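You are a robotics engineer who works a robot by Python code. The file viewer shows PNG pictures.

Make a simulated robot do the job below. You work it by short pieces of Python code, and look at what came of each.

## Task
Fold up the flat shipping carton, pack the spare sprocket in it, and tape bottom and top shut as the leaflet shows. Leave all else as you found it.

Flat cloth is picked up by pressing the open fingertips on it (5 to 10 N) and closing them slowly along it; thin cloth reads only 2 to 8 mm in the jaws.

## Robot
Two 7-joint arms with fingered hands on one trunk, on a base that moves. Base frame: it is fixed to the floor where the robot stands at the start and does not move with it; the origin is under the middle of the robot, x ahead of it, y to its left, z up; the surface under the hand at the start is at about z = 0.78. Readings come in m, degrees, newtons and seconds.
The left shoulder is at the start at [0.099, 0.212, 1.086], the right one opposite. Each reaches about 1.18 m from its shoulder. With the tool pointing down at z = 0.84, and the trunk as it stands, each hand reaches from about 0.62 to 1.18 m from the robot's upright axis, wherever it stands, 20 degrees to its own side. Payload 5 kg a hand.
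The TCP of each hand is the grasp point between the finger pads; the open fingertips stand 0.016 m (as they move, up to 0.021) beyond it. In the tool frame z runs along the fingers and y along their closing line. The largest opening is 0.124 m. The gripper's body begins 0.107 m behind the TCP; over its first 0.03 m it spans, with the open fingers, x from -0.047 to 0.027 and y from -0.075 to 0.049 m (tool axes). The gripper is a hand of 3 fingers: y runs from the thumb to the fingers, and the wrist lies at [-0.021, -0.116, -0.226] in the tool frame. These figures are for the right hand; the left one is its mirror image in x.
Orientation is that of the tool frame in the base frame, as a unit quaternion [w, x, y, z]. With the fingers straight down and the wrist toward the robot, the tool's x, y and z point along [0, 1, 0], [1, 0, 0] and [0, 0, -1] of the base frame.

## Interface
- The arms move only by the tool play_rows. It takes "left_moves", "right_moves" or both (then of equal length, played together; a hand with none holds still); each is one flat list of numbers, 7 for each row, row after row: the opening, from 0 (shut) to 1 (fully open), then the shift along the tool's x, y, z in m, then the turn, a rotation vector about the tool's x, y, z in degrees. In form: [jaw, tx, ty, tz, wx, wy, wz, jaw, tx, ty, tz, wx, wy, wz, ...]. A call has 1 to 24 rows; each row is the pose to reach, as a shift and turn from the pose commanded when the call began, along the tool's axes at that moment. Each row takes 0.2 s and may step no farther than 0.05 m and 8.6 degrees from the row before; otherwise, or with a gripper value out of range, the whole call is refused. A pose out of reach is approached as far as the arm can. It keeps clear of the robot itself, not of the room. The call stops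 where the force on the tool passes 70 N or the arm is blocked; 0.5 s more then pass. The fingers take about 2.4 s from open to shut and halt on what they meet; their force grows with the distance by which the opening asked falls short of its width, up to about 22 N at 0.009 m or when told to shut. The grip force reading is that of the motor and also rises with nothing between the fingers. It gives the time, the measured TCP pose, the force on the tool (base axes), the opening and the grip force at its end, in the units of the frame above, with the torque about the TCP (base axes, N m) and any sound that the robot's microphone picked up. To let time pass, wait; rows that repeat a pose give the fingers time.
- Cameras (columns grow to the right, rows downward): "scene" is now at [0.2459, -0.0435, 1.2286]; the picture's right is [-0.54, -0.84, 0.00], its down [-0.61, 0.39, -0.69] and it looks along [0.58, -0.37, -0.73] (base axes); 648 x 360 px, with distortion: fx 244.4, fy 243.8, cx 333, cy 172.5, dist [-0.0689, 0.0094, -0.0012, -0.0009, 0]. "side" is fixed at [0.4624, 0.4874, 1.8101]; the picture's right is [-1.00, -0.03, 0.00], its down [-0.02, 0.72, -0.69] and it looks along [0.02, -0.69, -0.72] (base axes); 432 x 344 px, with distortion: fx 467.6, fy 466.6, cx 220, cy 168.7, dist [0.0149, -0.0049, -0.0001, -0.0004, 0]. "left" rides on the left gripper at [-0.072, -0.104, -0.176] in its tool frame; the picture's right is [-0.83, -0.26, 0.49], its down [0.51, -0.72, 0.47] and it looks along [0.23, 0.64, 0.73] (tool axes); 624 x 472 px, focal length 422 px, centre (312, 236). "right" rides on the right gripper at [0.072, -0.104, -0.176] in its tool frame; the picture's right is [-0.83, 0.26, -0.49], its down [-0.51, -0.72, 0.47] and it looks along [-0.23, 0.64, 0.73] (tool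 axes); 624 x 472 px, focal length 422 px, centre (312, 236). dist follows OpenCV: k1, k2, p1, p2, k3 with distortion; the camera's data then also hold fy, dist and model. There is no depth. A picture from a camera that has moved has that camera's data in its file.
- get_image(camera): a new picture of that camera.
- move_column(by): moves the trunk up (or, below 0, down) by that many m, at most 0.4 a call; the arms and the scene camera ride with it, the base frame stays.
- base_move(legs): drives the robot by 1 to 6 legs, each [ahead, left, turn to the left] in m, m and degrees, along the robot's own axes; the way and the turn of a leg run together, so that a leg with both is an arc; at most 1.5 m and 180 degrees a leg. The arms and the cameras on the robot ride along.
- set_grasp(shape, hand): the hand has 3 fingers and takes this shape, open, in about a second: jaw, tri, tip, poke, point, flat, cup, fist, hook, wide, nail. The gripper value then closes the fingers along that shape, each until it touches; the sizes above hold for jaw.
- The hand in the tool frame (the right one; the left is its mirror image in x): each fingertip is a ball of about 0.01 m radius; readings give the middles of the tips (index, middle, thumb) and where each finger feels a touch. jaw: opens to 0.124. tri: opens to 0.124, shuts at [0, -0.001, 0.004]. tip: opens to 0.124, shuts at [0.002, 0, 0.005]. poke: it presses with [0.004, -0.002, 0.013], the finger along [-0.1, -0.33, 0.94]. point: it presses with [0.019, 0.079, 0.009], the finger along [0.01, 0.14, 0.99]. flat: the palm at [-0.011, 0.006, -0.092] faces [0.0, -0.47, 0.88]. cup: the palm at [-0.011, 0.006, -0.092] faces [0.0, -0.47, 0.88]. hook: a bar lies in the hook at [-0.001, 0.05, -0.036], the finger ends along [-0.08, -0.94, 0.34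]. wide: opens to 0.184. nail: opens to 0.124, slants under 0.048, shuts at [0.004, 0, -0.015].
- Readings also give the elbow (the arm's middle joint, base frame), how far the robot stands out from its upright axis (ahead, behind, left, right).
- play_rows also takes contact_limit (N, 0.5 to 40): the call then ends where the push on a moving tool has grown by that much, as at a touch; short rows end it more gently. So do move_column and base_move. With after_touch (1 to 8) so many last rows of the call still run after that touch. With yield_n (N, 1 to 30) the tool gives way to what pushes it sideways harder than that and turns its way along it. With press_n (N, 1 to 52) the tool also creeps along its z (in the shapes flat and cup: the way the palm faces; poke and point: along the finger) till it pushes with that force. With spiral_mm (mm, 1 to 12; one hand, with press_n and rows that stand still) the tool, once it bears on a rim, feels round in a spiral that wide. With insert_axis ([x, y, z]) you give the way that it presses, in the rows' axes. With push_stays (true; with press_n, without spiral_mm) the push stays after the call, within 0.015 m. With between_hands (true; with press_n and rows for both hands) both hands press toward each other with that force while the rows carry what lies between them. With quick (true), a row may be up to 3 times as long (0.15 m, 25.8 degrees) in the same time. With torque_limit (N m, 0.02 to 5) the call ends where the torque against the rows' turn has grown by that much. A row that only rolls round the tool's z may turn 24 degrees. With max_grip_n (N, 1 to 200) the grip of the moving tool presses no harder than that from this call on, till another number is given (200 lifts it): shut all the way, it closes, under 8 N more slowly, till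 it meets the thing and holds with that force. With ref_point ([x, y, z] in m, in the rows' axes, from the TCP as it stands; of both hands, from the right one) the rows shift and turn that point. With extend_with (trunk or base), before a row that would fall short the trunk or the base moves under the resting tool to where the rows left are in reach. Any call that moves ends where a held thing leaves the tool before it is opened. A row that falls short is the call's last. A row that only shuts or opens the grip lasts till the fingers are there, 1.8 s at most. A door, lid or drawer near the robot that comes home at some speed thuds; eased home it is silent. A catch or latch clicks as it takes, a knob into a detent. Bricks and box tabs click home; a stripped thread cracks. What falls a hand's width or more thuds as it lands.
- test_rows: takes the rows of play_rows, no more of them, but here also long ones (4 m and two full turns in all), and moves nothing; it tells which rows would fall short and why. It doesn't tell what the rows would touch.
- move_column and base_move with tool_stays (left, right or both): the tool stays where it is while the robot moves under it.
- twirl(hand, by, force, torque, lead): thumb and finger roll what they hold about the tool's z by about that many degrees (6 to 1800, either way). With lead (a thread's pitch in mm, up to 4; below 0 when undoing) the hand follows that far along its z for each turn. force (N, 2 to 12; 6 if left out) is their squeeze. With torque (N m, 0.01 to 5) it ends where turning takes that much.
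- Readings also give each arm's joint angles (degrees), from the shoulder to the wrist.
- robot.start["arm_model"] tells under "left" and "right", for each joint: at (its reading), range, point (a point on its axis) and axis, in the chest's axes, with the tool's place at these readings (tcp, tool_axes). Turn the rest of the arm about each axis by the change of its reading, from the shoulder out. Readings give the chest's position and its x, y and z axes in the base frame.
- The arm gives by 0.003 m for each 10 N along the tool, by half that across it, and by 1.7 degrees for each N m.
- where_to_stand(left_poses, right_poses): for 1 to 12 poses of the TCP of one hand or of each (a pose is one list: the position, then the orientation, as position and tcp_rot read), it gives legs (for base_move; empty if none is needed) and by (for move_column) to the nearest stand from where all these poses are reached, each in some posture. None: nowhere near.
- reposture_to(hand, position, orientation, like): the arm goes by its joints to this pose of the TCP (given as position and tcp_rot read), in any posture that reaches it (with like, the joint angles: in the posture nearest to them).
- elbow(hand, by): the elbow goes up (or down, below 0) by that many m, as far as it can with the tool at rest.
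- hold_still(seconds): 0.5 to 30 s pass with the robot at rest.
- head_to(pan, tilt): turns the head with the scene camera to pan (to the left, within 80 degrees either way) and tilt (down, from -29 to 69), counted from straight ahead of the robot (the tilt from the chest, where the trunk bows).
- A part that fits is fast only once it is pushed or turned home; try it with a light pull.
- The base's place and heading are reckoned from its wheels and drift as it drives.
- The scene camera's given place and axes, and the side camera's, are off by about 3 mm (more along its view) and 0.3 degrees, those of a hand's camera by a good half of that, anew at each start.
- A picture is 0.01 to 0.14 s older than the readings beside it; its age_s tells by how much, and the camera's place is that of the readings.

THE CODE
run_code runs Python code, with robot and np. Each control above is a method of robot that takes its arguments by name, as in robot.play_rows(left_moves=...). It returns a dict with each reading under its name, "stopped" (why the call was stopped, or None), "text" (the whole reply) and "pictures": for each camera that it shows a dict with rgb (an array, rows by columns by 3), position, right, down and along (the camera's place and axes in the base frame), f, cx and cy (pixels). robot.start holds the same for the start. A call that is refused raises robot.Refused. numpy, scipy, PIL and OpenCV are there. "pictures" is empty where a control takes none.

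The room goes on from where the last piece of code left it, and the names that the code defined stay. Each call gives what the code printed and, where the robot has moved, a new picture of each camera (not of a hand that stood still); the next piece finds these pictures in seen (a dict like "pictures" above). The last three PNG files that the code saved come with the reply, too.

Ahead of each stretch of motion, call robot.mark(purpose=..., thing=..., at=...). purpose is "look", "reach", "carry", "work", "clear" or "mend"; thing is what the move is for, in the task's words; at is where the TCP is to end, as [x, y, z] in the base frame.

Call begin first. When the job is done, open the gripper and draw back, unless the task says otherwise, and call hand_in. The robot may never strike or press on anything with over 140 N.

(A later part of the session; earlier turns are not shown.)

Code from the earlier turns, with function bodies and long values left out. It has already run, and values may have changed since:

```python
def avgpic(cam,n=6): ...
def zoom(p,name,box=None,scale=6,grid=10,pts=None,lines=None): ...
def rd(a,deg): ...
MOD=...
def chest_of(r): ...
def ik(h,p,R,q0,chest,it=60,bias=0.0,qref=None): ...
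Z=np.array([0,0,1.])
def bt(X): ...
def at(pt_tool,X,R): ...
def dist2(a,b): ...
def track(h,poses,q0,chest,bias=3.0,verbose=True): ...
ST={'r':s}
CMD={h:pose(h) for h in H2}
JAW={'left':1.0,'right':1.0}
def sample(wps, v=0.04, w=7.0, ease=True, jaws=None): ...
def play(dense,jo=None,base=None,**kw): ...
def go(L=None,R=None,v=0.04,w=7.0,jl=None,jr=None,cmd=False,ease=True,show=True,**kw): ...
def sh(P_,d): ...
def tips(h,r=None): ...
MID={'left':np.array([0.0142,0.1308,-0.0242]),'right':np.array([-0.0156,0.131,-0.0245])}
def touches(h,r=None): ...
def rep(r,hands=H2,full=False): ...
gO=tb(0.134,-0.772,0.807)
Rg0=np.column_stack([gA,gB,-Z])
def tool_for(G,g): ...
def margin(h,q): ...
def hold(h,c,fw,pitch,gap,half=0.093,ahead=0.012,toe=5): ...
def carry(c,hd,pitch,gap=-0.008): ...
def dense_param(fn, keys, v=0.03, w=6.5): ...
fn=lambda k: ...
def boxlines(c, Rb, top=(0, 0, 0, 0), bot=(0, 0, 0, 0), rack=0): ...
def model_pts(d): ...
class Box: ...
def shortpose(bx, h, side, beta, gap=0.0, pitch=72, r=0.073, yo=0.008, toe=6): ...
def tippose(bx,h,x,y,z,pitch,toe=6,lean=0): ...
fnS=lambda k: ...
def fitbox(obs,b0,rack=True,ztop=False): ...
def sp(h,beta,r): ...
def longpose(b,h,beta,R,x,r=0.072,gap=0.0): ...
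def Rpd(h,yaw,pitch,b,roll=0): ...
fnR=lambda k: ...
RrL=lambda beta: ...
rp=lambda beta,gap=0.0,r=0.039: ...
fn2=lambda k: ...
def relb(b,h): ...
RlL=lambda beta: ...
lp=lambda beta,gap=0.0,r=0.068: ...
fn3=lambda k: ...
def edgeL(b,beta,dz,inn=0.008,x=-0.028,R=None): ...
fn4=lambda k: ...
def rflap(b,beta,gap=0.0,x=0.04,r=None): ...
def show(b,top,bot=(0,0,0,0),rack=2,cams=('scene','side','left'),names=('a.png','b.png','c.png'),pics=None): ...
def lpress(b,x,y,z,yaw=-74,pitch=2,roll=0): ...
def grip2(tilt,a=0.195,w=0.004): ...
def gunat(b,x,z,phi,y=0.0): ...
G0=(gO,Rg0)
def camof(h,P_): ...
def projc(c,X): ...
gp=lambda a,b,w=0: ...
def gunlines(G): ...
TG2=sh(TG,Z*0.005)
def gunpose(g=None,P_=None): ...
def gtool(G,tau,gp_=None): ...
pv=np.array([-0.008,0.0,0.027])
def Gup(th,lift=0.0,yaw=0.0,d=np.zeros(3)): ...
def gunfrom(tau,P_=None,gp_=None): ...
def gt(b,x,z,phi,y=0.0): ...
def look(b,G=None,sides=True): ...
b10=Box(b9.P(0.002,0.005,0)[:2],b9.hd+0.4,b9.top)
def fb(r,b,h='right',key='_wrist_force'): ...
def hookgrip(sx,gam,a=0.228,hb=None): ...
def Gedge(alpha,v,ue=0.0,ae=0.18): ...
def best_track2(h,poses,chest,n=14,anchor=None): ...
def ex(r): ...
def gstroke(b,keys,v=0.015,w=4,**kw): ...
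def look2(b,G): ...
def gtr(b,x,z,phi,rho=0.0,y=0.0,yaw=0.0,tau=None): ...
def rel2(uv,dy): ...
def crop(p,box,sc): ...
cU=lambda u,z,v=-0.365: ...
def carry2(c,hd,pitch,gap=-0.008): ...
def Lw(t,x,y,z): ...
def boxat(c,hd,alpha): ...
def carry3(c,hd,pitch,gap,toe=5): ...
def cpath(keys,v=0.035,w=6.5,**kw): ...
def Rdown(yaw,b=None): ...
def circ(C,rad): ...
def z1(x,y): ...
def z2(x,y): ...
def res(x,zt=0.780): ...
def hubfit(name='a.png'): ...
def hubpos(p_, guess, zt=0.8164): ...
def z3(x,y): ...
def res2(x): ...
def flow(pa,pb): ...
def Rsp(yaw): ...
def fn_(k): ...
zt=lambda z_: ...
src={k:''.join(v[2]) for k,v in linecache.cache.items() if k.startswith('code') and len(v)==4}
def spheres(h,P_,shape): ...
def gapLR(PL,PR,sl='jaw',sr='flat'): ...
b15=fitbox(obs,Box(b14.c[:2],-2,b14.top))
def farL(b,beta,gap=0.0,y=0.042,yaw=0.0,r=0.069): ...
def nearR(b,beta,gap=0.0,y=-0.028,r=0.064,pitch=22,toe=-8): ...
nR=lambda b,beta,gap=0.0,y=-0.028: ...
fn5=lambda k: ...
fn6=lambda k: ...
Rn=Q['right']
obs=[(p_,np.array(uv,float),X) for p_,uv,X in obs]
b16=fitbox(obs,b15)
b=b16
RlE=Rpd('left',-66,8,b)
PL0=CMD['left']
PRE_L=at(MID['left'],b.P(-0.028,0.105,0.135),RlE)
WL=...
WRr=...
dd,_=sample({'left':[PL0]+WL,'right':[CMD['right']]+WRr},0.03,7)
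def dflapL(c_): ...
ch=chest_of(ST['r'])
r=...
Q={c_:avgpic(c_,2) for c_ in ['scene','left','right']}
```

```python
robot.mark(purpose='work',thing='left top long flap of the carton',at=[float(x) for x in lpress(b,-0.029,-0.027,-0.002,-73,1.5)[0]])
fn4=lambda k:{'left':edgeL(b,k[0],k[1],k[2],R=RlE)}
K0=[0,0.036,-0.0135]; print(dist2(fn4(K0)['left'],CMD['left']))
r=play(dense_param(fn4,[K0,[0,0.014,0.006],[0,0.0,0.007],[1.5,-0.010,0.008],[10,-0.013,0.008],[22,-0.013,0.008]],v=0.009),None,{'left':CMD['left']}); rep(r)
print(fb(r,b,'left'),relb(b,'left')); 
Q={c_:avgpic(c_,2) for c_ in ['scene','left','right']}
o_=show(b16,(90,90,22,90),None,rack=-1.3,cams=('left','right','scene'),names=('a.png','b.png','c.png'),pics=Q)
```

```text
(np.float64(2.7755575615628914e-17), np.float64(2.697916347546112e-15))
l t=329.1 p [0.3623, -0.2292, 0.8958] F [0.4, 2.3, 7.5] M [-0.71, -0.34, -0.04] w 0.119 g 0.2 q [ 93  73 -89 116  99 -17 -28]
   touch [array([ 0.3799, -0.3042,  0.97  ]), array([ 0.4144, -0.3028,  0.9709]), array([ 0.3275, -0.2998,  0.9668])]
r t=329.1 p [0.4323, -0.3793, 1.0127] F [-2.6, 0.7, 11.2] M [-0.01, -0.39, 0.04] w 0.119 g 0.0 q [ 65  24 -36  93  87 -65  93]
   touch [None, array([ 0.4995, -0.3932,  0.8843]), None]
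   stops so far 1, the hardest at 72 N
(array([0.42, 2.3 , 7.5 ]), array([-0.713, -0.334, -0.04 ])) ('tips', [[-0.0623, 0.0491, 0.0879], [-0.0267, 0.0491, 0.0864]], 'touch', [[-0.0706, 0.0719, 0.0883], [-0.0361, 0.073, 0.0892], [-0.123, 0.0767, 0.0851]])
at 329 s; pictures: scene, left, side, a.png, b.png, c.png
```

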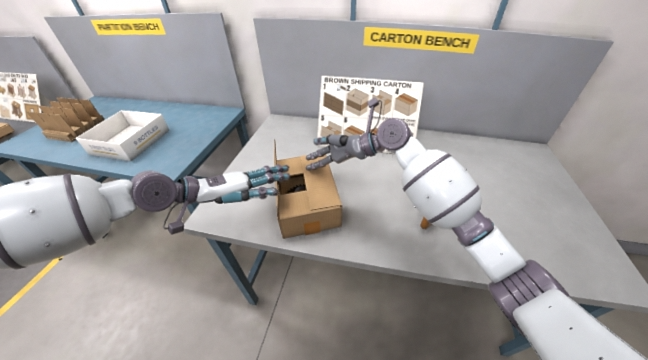

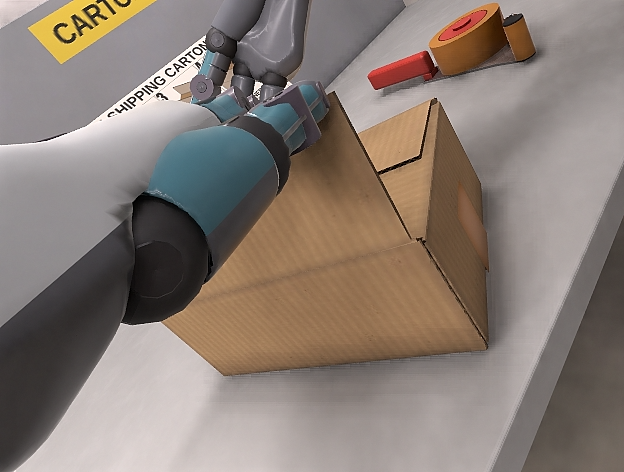

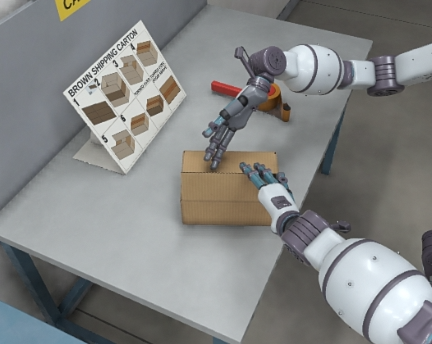

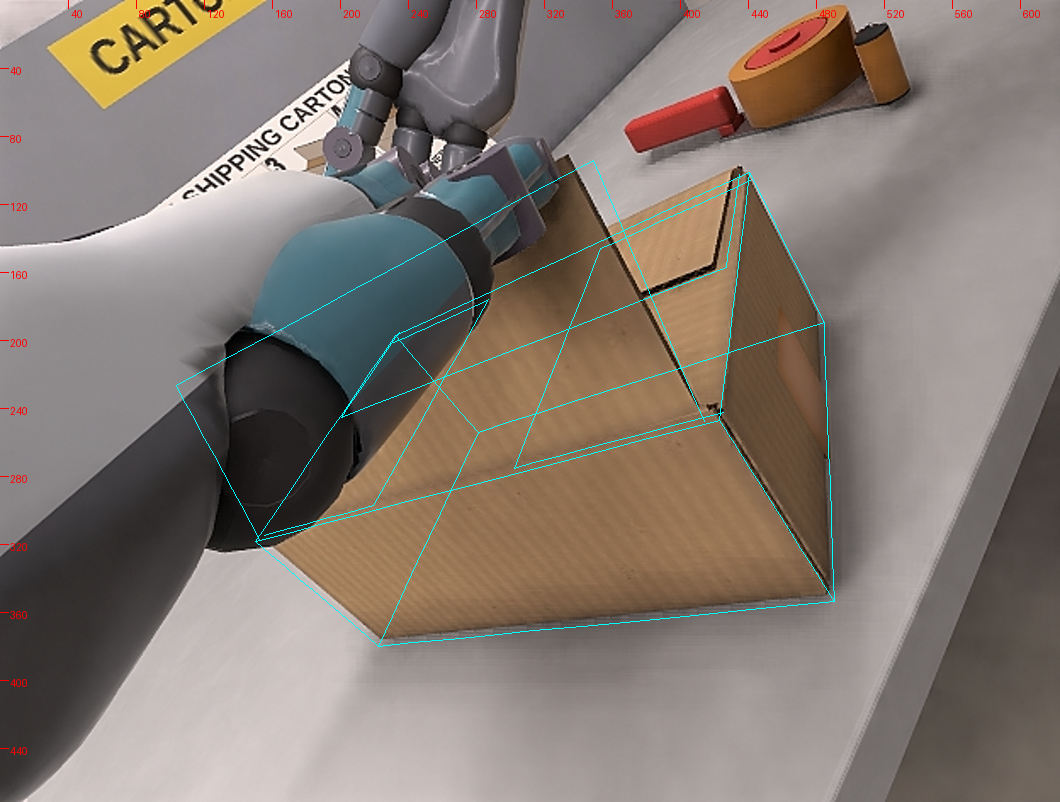

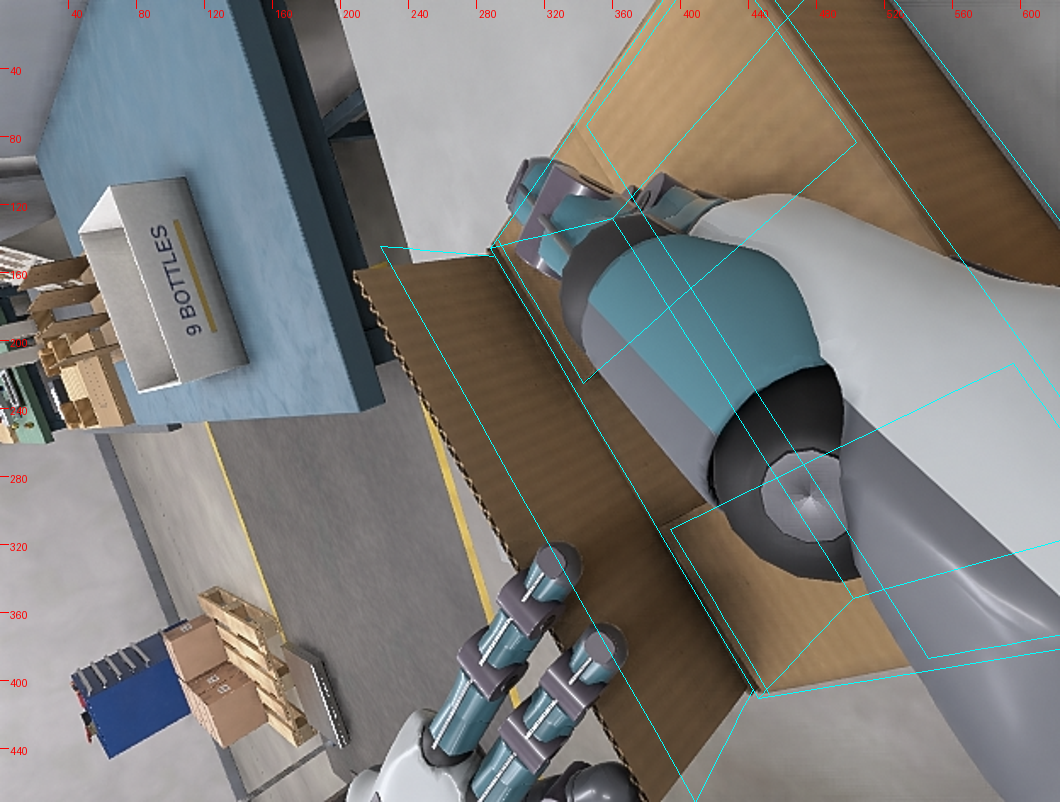

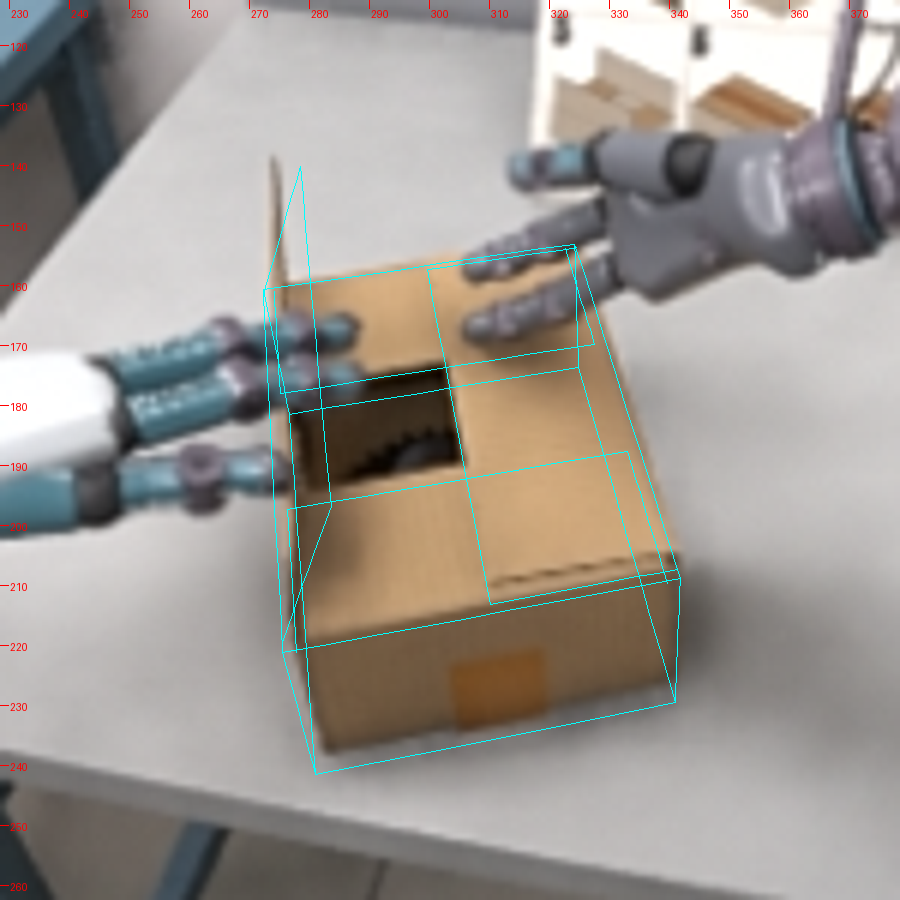

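```python
fn4=lambda k:{'left':edgeL(b,k[0],k[1],k[2],k[3],R=RlE)}
K0=[11.5,-0.0173,0.024,-0.028]; print(dist2(fn4(K0)['left'],CMD['left']))
r=play(dense_param(fn4,[K0,[25,-0.017,0.024,-0.024],[42,-0.013,0.024,-0.023],[60,-0.008,0.024,-0.023]],v=0.011),None,{'left':CMD['left']}); rep(r)
print(fb(r,b,'left'),relb(b,'left'))
tl=[t for t in touches('left') if t is not None]
if not r['stopped'] and np.linalg.norm(r['left_wrist_force'])<12 and tl and max(b.inv(t)[2] for t in tl)<0.06:
    r=go(L=[lpress(b,-0.024,-0.021,0.028,-69,5),lpress(b,-0.024,-0.026,0.014,-72,3),lpress(b,-0.024,-0.027,0.004,-73,2)],cmd=True,v=0.010,w=3); rep(r,('right',))
    print(fb(r,b,'left'),relb(b,'left'),np.round(b.inv(tips('left')[2]),4))
Q={c_:avgpic(c_,2) for c_ in ['scene','left','right']}
o_=show(b16,(90,90,90,90),None,rack=-1.3,cams=('left','right','scene'),names=('a.png','b.png','c.png'),pics=Q)
```

```text
(np.float64(0.0001504234753836582), np.float64(0.0))
l t=331.2 p [0.3651, -0.2901, 0.8636] F [-3.9, -1.2, 5.9] M [-0.28, -0.18, -0.21] w 0.0 g 0.1 q [ 92  65 -92 114  79 -16  -9]
   touch [None, array([ 0.4155, -0.3593,  0.9351]), array([ 0.3299, -0.3608,  0.9347])]
r t=331.2 p [0.4328, -0.38, 1.0124] F [-1.9, 0.3, 10.3] M [-0.11, -0.38, 0.01] w 0.119 g 0.1 q [ 65  24 -36  93  87 -65  93]
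   touch [None, array([ 0.5001, -0.3915,  0.8848]), None]
   stops so far 1, the hardest at 72 N
(array([-3.91, -1.17,  5.9 ]), array([-0.281, -0.178, -0.21 ])) ('tips', [[-0.0596, -0.0122, 0.0524], [-0.0254, -0.0097, 0.0488]], 'touch', [None, [-0.0355, 0.0165, 0.0534], [-0.1211, 0.0157, 0.053]])
l t=333.4 p [0.378, -0.3067, 0.8118] F [-3.1, -0.6, 14.4] M [-0.17, 0.14, 0.11] w 0.0 g 0.1 q [ 77  60 -79 104 120 -17 -59]
   touch [None, array([ 0.4265, -0.4023,  0.8857]), array([ 0.3389, -0.2876,  0.8852])]
   stops so far 1, the hardest at 72 N
r t=333.4 p [0.4331, -0.3789, 1.0131] F [-1.3, 2.4, 10.8] M [0.15, -0.43, 0.15] w 0.119 g 0.0 q [ 65  24 -36  93  87 -65  93]
   touch [None, array([ 0.5021, -0.3914,  0.8846]), None]
   stops so far 1, the hardest at 72 N
(array([-3.1 , -0.57, 14.4 ]), array([-0.169,  0.141,  0.11 ])) ('tips', [[-0.0588, -0.0241, 0.014], [-0.0248, -0.028, 0.0115]], 'touch', [None, [-0.0248, -0.0266, 0.004], [-0.1115, 0.0888, 0.0035]]) [-0.1092  0.0209  0.0149]
at 333 s; pictures: scene, left, side, a.png, b.png, c.png
```

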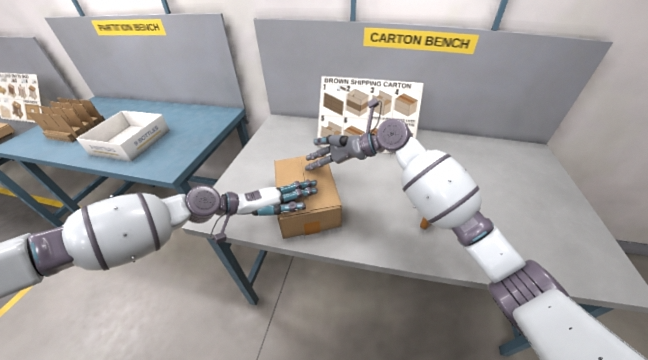

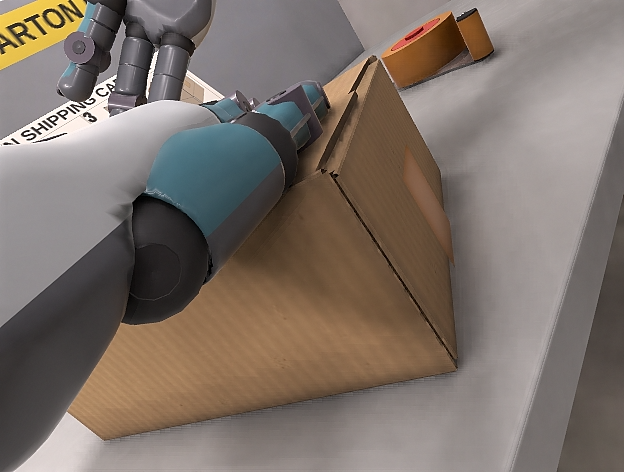

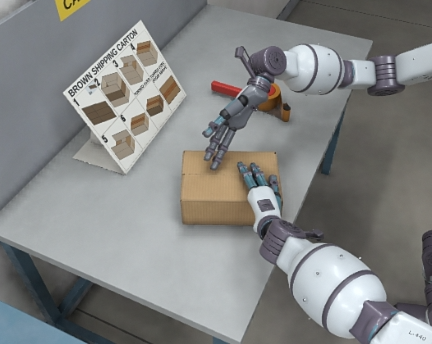

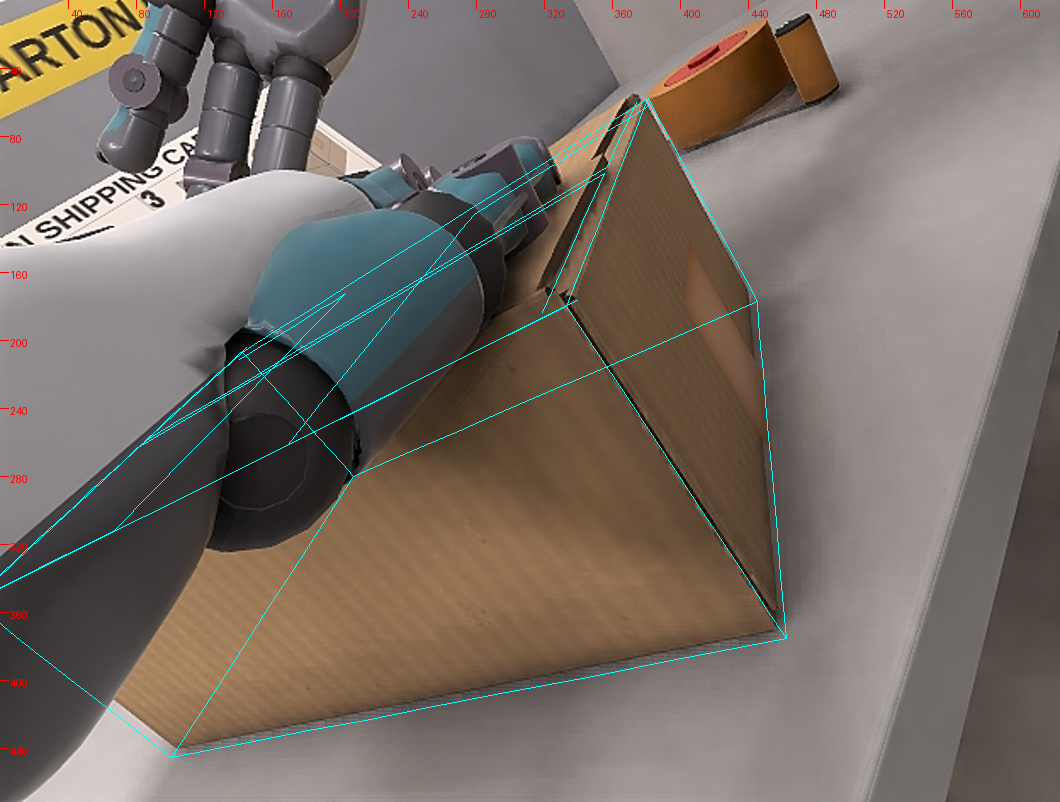

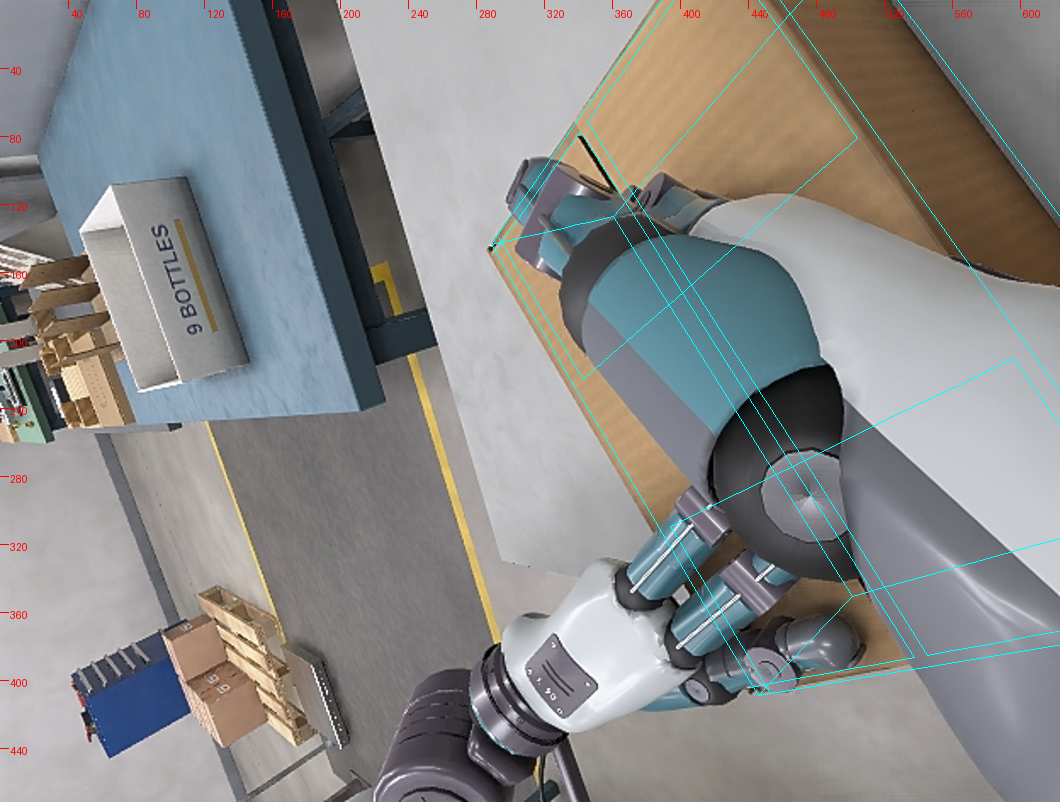

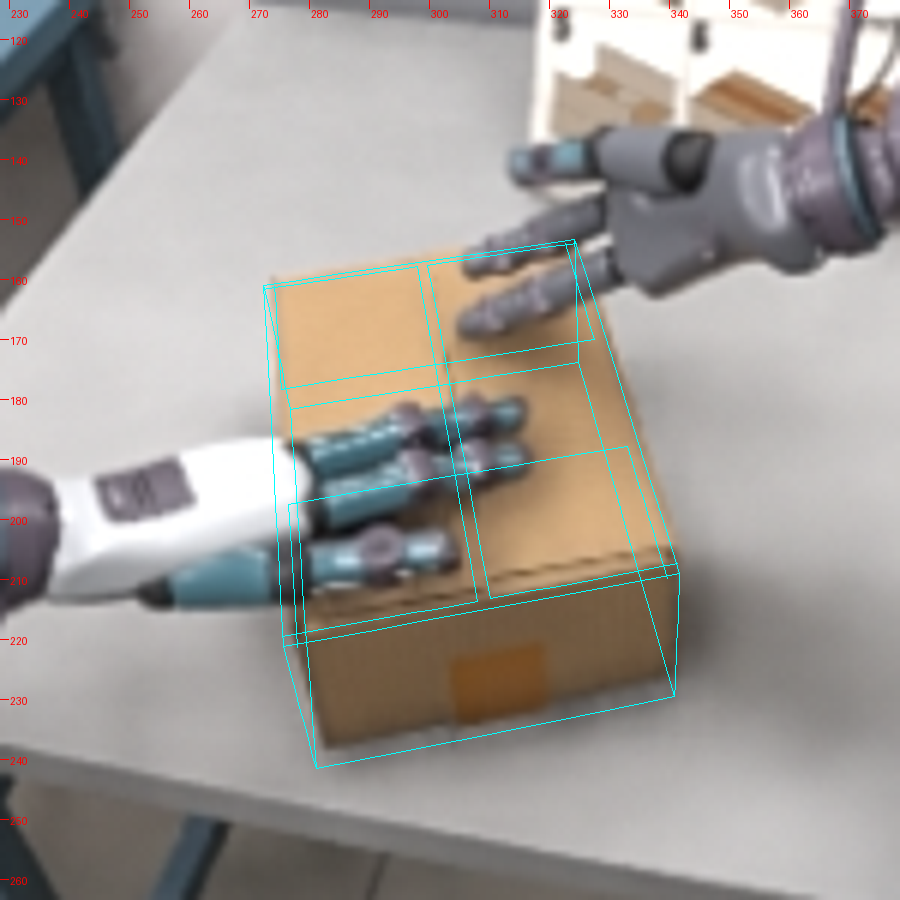

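```python
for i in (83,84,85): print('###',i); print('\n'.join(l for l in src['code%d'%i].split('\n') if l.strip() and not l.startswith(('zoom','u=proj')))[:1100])
GPn=np.array([0.199,0.032,0.003]); GP=GPn.copy(); TAU=5.0
gg=grip2(10,a=0.199,w=0.002); TG=tool_for(G0,gg); print(dist2(sh(TG,Z*0.005),TG2))
PV=gO+Rg0@(pv+[0.008,0,0])
Wg=[gtool(Gup(18,0,3),12),gtool(Gup(38,0.003,10),12),gtool(Gup(56,0.012,19),12),gtool(Gup(76,0.06,32,Rg0[:,0]*0.04-Rg0[:,1]*0.02),12),gtool(Gup(88,0.10,55,Rg0[:,0]*0.10-Rg0[:,1]*0.1),9)]
print([np.round(b.inv(gunfrom(12,w)[0]),3).tolist() for w in Wg], np.degrees(np.arctan2(b.x[1],b.x[0])-np.arctan2(Rg0[1,1],Rg0[0,1])))
keysT=[(0.175,-0.02,95,-5,-0.06,-8),(0.146,-0.055,88,21,-0.003),(0.146,-0.008,87,21,-0.003),(0.145,0.002,76,19,-0.005),(0.128,0.0145,59,18,-0.005),(0.015,0.015,56,17,-0.005),(-0.127,0.015,54,17,-0.005),(-0.127,0.015,10,-4,-0.005),(-0.158,0.0,0,-6,-0.003),(-0.150,-0.016,-2,-11,-0.002),(-0.1495,-0.048,-1,-11,-0.002),(-0.151,-0.045,53,-18,-0.002),(-0.195,-0.03,75,-7,-0.09,-12)]
ch=chest_of(ST['r'])
q1,ep,er,_=ik('right',*sh(TG,Z*0.085),[67,-7,13,77,-54,-104,80],ch,bias=3); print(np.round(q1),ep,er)
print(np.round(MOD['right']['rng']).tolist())
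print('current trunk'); o=track('right',[TG]+Wg+[gtr(b,*k) for k in keysT],q1,ch)
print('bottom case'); o=track('right',[TG]+Wg+[gtr(b10,*k) for k in keysT],q1,ch)
```

```text
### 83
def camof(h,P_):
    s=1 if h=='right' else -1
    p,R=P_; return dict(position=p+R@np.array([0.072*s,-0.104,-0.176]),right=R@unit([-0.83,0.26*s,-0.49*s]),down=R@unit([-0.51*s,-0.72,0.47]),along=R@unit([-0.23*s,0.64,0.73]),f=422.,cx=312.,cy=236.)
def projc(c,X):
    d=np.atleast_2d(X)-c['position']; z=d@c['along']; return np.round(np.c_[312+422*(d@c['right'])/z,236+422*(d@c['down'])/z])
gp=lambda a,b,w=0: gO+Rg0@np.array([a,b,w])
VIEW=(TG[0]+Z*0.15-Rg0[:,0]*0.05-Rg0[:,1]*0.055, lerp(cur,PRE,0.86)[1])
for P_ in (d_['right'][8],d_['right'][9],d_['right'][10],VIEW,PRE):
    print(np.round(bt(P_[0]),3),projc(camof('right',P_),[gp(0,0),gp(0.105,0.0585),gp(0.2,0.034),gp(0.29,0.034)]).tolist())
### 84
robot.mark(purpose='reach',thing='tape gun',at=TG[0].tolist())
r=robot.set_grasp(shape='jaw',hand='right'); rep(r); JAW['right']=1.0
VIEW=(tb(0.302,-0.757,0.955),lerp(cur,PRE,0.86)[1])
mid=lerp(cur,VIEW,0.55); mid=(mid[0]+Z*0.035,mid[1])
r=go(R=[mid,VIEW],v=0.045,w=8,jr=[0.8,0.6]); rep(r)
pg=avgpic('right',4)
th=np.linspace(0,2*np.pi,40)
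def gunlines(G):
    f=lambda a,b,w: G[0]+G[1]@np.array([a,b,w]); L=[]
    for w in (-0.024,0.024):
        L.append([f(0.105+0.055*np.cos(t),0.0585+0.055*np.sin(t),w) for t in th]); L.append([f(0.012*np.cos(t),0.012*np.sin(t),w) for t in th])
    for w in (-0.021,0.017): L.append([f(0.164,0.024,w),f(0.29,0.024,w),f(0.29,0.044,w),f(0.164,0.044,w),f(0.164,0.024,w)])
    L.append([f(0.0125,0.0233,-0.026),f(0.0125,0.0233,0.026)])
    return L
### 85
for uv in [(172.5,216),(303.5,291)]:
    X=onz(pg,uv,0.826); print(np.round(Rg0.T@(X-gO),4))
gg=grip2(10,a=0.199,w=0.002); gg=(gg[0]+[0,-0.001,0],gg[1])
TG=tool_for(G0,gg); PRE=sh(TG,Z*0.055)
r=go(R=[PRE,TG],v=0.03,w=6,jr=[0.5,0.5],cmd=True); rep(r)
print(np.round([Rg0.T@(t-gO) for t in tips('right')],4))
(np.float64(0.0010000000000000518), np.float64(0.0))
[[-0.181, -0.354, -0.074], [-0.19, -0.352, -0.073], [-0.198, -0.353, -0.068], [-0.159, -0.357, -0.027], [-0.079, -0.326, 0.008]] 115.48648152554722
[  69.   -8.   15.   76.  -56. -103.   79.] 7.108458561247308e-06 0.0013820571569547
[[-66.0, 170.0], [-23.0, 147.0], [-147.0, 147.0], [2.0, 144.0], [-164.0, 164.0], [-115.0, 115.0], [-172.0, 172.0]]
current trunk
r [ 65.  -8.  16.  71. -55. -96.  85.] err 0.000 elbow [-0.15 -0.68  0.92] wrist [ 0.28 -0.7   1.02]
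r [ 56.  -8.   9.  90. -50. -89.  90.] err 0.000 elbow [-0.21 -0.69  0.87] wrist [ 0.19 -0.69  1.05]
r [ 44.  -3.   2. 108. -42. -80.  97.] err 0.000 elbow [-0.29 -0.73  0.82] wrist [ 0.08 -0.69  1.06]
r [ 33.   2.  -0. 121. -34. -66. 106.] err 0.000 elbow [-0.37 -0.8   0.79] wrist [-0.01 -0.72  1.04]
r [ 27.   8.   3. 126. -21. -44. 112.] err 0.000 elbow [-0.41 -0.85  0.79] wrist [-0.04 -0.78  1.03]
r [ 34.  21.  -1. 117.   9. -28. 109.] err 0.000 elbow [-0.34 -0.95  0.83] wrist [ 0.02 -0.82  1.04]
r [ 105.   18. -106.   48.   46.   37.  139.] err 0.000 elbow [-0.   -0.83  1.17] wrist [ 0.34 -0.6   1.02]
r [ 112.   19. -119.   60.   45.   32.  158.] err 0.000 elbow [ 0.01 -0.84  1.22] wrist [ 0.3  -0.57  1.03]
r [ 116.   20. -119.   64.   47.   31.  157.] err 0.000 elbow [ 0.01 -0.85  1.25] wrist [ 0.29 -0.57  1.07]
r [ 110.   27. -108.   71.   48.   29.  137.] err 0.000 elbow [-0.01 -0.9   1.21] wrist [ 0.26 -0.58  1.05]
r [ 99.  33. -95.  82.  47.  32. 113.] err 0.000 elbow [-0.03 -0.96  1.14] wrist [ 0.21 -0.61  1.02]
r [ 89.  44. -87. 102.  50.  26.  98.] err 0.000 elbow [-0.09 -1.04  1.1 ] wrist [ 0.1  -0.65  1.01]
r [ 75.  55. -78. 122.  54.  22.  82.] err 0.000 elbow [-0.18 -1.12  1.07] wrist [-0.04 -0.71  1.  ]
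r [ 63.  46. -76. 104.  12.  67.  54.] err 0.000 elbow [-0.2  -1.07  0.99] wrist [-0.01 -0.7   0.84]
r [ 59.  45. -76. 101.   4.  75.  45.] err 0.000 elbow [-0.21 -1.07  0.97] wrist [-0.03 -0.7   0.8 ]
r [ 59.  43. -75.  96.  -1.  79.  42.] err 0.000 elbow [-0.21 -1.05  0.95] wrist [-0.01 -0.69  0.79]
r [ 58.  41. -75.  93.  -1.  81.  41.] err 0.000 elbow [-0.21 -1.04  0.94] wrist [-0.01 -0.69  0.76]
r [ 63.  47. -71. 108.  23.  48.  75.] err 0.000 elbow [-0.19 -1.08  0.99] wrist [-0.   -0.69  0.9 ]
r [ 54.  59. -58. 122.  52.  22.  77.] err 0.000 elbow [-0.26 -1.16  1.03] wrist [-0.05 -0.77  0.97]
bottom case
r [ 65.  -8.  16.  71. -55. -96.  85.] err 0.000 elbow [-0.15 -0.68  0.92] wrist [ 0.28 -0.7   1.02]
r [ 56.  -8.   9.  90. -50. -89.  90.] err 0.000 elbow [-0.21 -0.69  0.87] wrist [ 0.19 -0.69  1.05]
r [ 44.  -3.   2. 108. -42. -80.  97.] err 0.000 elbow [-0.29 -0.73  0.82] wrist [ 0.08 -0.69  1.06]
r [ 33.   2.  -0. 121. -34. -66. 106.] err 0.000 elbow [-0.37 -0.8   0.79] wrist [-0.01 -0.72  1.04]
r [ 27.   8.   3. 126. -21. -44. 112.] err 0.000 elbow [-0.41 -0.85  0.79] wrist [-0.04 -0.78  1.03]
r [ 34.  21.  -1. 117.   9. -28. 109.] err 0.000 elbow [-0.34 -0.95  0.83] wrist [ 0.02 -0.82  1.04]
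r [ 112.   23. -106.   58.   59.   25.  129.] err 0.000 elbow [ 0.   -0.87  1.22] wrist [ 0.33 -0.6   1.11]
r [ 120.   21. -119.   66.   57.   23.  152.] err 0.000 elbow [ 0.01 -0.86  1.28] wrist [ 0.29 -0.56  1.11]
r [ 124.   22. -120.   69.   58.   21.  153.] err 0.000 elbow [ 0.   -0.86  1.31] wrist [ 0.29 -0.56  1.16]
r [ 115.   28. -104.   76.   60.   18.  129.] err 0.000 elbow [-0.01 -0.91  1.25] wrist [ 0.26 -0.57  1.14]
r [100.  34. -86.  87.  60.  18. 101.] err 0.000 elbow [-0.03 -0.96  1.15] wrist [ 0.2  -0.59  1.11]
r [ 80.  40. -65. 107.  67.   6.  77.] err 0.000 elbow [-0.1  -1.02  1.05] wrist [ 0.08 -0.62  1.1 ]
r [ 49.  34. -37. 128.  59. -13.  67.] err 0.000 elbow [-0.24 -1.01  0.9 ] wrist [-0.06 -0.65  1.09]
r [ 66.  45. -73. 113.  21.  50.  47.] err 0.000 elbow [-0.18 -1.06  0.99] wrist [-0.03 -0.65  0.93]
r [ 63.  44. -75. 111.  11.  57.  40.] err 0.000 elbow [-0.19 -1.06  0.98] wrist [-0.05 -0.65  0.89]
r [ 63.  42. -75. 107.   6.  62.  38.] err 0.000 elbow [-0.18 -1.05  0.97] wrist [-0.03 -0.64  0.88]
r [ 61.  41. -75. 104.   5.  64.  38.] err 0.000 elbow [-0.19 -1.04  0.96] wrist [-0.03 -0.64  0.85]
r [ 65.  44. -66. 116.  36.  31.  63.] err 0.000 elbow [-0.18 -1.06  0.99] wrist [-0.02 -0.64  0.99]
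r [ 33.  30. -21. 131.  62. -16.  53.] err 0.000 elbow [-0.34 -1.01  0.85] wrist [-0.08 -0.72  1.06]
at 333 s; pictures: none, as the robot has not moved
```

```python
def turned(b0,dh,piv=(0.11,0.0)):
    Pv=b0.P(piv[0],piv[1],0); c_=Pv+rd(Z,dh)@(b0.P(0,0,0)-Pv); return Box(c_[:2],b0.hd+dh,b0.top)
def tableclear(P_):
    m=[]
    for c_,r_ in spheres('right',P_,'jaw'):
        q_=bt(c_); m.append(np.hypot(max(0,-q_[0]),max(0,q_[2]-0.78))-r_)
    return round(float(min(m)),3)
print('now',[tableclear(gtr(b,*k)) for k in keysT[7:]],'bottom',[tableclear(gtr(b10,*k)) for k in keysT[7:]])
for dh in (-12,-16,-20):
    bb=turned(b,dh); print('dh',dh,np.round(bt(bb.c),3),round(bb.hd,1),[tableclear(gtr(bb,*k)) for k in keysT[7:]])
    o=track('right',[TG]+Wg+[gtr(bb,*k) for k in keysT],q1,ch,verbose=False)
    for q_,e_,p_ in o[6:]: print('   ',np.round(q_).astype(int),'%.3f'%e_,np.round(bt(p_[5]),2),np.round(bt(p_[3]),2))
    o=track('left',[lpress(bb,-0.024,-0.027,-0.002,-73,1.5),lpress(bb,-0.022,0.056,-0.010,-73,10)],ST['r']['left_joint angles'],ch)
print(bt(ch[0]))
```

```text
now [0.01, -0.019, -0.043, -0.044, 0.061, 0.143] bottom [0.101, 0.067, 0.045, 0.018, 0.152, 0.236]
dh -12 [ 0.163 -0.354  0.   ] -11.5 [0.049, 0.046, 0.024, 0.024, 0.082, 0.179]
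    [ 97  27 -88  65  57  18 113] 0.000 [ 0.29 -0.61  1.02] [-0.02 -0.91  1.12]
    [ 106   26 -105   71   62   15  133] 0.000 [ 0.25 -0.57  1.03] [-0.01 -0.89  1.18]
    [ 109   27 -104   75   64   12  131] 0.000 [ 0.25 -0.57  1.07] [-0.01 -0.91  1.21]
    [ 97  31 -87  82  64  10 108] 0.000 [ 0.21 -0.58  1.05] [-0.03 -0.94  1.13]
    [ 83  34 -73  91  58  14  88] 0.000 [ 0.15 -0.59  1.02] [-0.08 -0.97  1.05]
    [ 62  35 -54 109  60   3  69] 0.000 [ 0.04 -0.61  1.01] [-0.17 -1.    0.95]
    [ 37  30 -38 127  53  -9  59] 0.000 [-0.11 -0.63  1.  ] [-0.32 -0.99  0.85]
    [ 55  40 -71 109  14  51  42] 0.000 [-0.08 -0.63  0.84] [-0.22 -1.04  0.93]
    [ 53  39 -73 106   5  58  34] 0.000 [-0.1  -0.63  0.8 ] [-0.24 -1.03  0.92]
    [ 53  38 -73 102   0  62  32] 0.000 [-0.08 -0.62  0.79] [-0.23 -1.02  0.91]
    [ 52  36 -73  98   0  65  31] 0.000 [-0.08 -0.62  0.76] [-0.24 -1.01  0.9 ]
    [ 53  40 -64 114  30  33  57] 0.000 [-0.07 -0.62  0.9 ] [-0.23 -1.04  0.92]
    [ 24  31 -27 130  58  -5  46] 0.000 [-0.13 -0.7   0.97] [-0.41 -1.02  0.84]
l [ 67.  56. -62.  93. 128. -40. -77.] err 0.000 elbow [-0.4   0.03  1.06] wrist [ 0.01 -0.1   0.95]
l [ 69.  61. -60.  91. 122. -48. -73.] err 0.000 elbow [-0.42  0.05  1.09] wrist [ 0.   -0.03  0.99]
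dh -16 [ 0.162 -0.346  0.   ] -15.5 [0.065, 0.065, 0.043, 0.044, 0.093, 0.194]
    [ 89  28 -76  69  60  11 102] 0.000 [ 0.27 -0.61  1.02] [-0.04 -0.92  1.08]
    [ 99  28 -93  75  70   6 117] 0.000 [ 0.23 -0.57  1.03] [-0.02 -0.91  1.14]
    [ 98  29 -86  78  73   1 111] 0.000 [ 0.23 -0.57  1.07] [-0.03 -0.92  1.14]
    [ 84  29 -67  85  62  -2  98] 0.000 [ 0.19 -0.57  1.05] [-0.06 -0.93  1.05]
    [ 72  30 -58  93  49   4  87] 0.000 [ 0.13 -0.58  1.02] [-0.11 -0.95  0.98]
    [ 53  28 -44 110  44  -5  77] 0.000 [ 0.02 -0.59  1.01] [-0.21 -0.95  0.89]
    [ 34  24 -37 128  34 -12  71] 0.000 [-0.13 -0.61  1.  ] [-0.35 -0.95  0.82]
    [ 45  35 -61 110   4  45  46] 0.000 [-0.1  -0.6   0.84] [-0.27 -1.01  0.88]
    [ 44  34 -63 107  -4  53  38] 0.000 [-0.12 -0.6   0.8 ] [-0.28 -1.01  0.87]
    [ 45  33 -63 102  -8  58  36] 0.000 [-0.1  -0.6   0.79] [-0.27 -1.    0.87]
    [ 44  32 -64  99  -8  60  35] 0.000 [-0.1  -0.6   0.76] [-0.28 -0.99  0.87]
    [ 45  33 -55 114  20  27  60] 0.000 [-0.09 -0.6   0.9 ] [-0.28 -1.    0.88]
    [ 20  23 -26 132  37  -9  59] 0.000 [-0.16 -0.67  0.97] [-0.45 -0.96  0.81]
l [ 68.  55. -60.  89. 129. -47. -81.] err 0.000 elbow [-0.39  0.03  1.05] wrist [ 0.03 -0.09  0.95]
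l [ 69.  59. -58.  86. 123. -55. -77.] err 0.000 elbow [-0.4   0.05  1.08] wrist [ 0.03 -0.02  0.99]
dh -20 [ 0.161 -0.338  0.   ] -19.5 [0.081, 0.082, 0.061, 0.061, 0.105, 0.208]
    [ 79  26 -57  73  53   1  94] 0.000 [ 0.25 -0.61  1.02] [-0.08 -0.91  1.01]
    [ 80  25 -61  78  66 -11  98] 0.000 [ 0.22 -0.56  1.03] [-0.07 -0.9   1.02]
    [ 79  24 -55  81  61 -17 101] 0.000 [ 0.21 -0.56  1.07] [-0.07 -0.9   1.01]
    [ 74  25 -52  87  50 -11  98] 0.000 [ 0.18 -0.57  1.05] [-0.1  -0.91  0.98]
    [ 65  25 -48  95  37  -3  90] 0.000 [ 0.12 -0.57  1.02] [-0.14 -0.92  0.93]
    [ 49  22 -39 111  30  -9  83] 0.000 [ 0.   -0.57  1.01] [-0.24 -0.91  0.86]
    [ 31  18 -37 128  21 -15  78] 0.000 [-0.15 -0.58  1.  ] [-0.37 -0.91  0.81]
    [ 39  29 -54 110  -5  41  50] 0.000 [-0.12 -0.58  0.84] [-0.32 -0.97  0.84]
    [ 37  28 -56 107 -12  49  42] 0.000 [-0.14 -0.57  0.8 ] [-0.33 -0.97  0.84]
    [ 39  28 -56 103 -15  54  39] 0.000 [-0.12 -0.57  0.79] [-0.32 -0.96  0.84]
    [ 38  27 -57  99 -15  57  38] 0.000 [-0.12 -0.57  0.76] [-0.32 -0.96  0.84]
    [ 38  27 -49 115  10  22  63] 0.000 [-0.11 -0.57  0.9 ] [-0.32 -0.96  0.84]
    [ 18  16 -26 132  22 -11  66] 0.000 [-0.18 -0.64  0.97] [-0.48 -0.91  0.8 ]
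l [ 66.  52. -55.  85. 127. -55. -83.] err 0.000 elbow [-0.38  0.02  1.04] wrist [ 0.04 -0.07  0.95]
l [ 69.  55. -53.  80. 121. -63. -80.] err 0.000 elbow [-0.39  0.03  1.06] wrist [0.05 0.   0.99]
[-0.5228 -0.5876  1.2696]
at 333 s; pictures: none, as the robot has not moved
```

```python
Lh=lambda bb,z=-0.002: lpress(bb,-0.024,-0.027,z,-73,1.5)
Rp=lambda bb,gap: tippose(bb,'right',-0.100,-0.093-0.009-gap,-0.045,42,14)
WR=[sh(CMD['right'],Z*0.025-b.y*0.008),tippose(b,'right',0.02,-0.09,0.045,52,24),tippose(b,'right',-0.06,-0.128,0.005,46,17),Rp(b,0.014),Rp(b,0.006)]
o=track('right',WR+[Rp(turned(b,-14.5),-0.005)],ST['r']['right_joint angles'],ch)
robot.mark(purpose='work',thing='top long flaps of the carton',at=[float(x) for x in Lh(b)[0]])
r=go(L=[Lh(b)],cmd=True,v=0.006,show=False); print(fb(r,b,'left'),relb(b,'left'))
if r['left_wrist_force'][2]<26:
    robot.mark(purpose='reach',thing='carton',at=[float(x) for x in WR[-1][0]])
    r=go(R=WR,cmd=True,v=0.032); print(fb(r,b,'left'),relb(b,'left'),relb(b,'right'))
Q={c_:avgpic(c_,2) for c_ in ['scene','left','right']}
o_=show(b16,(90,90,90,90),None,rack=-1.3,cams=('left','right','scene'),names=('a.png','b.png','c.png'),pics=Q)
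```

```text
r [ 67.  26. -36.  95.  88. -66.  96.] err 0.000 elbow [-0.13 -0.93  0.95] wrist [ 0.17 -0.64  1.11]
r [ 65.  33. -36. 103.  83. -64. 101.] err 0.000 elbow [-0.14 -0.98  0.96] wrist [ 0.14 -0.68  1.13]
r [ 53.  42. -34. 118.  72. -56. 104.] err 0.000 elbow [-0.23 -1.06  0.95] wrist [ 0.03 -0.73  1.08]
r [ 43.  43. -34. 123.  60. -49. 105.] err 0.000 elbow [-0.28 -1.08  0.92] wrist [-0.03 -0.73  1.03]
r [ 42.  42. -34. 124.  59. -50. 106.] err 0.000 elbow [-0.28 -1.07  0.92] wrist [-0.04 -0.72  1.03]
r [ 35.  25. -35. 130.  25. -62. 125.] err 0.000 elbow [-0.34 -0.95  0.83] wrist [-0.12 -0.62  1.03]
(array([-2.21, -1.38, 22.8 ]), array([-0.076,  0.461, -0.19 ])) ('tips', [[-0.0578, -0.0228, 0.0122], [-0.0244, -0.0275, 0.0116]], 'touch', [[-0.0579, -0.023, 0.0028], [-0.0248, -0.027, 0.0031], [-0.1045, 0.0906, 0.0023]])
r t=337.6 p [0.2739, -0.4276, 0.9277] F [-0.1, 0.8, 0.3] M [-0.01, 0.02, -0.02] w 0.119 g 0.0 q [ 42  41 -33 123  60 -50 104]
   stops so far 1, the hardest at 72 N
(array([ 0.18, -2.2 , 22.9 ]), array([-0.206,  0.442,  0.03 ])) ('tips', [[-0.0577, -0.0213, 0.0117], [-0.0224, -0.0267, 0.0103]], 'touch', [[-0.0567, -0.0217, 0.0029], [-0.0222, -0.0266, 0.003], [-0.1062, 0.0894, 0.0023]]) ('tips', [[-0.0854, -0.1074, -0.015], [-0.0968, -0.1036, -0.0464]], 'touch', [])
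at 338 s; pictures: scene, right, left, side, a.png, b.png, c.png
```

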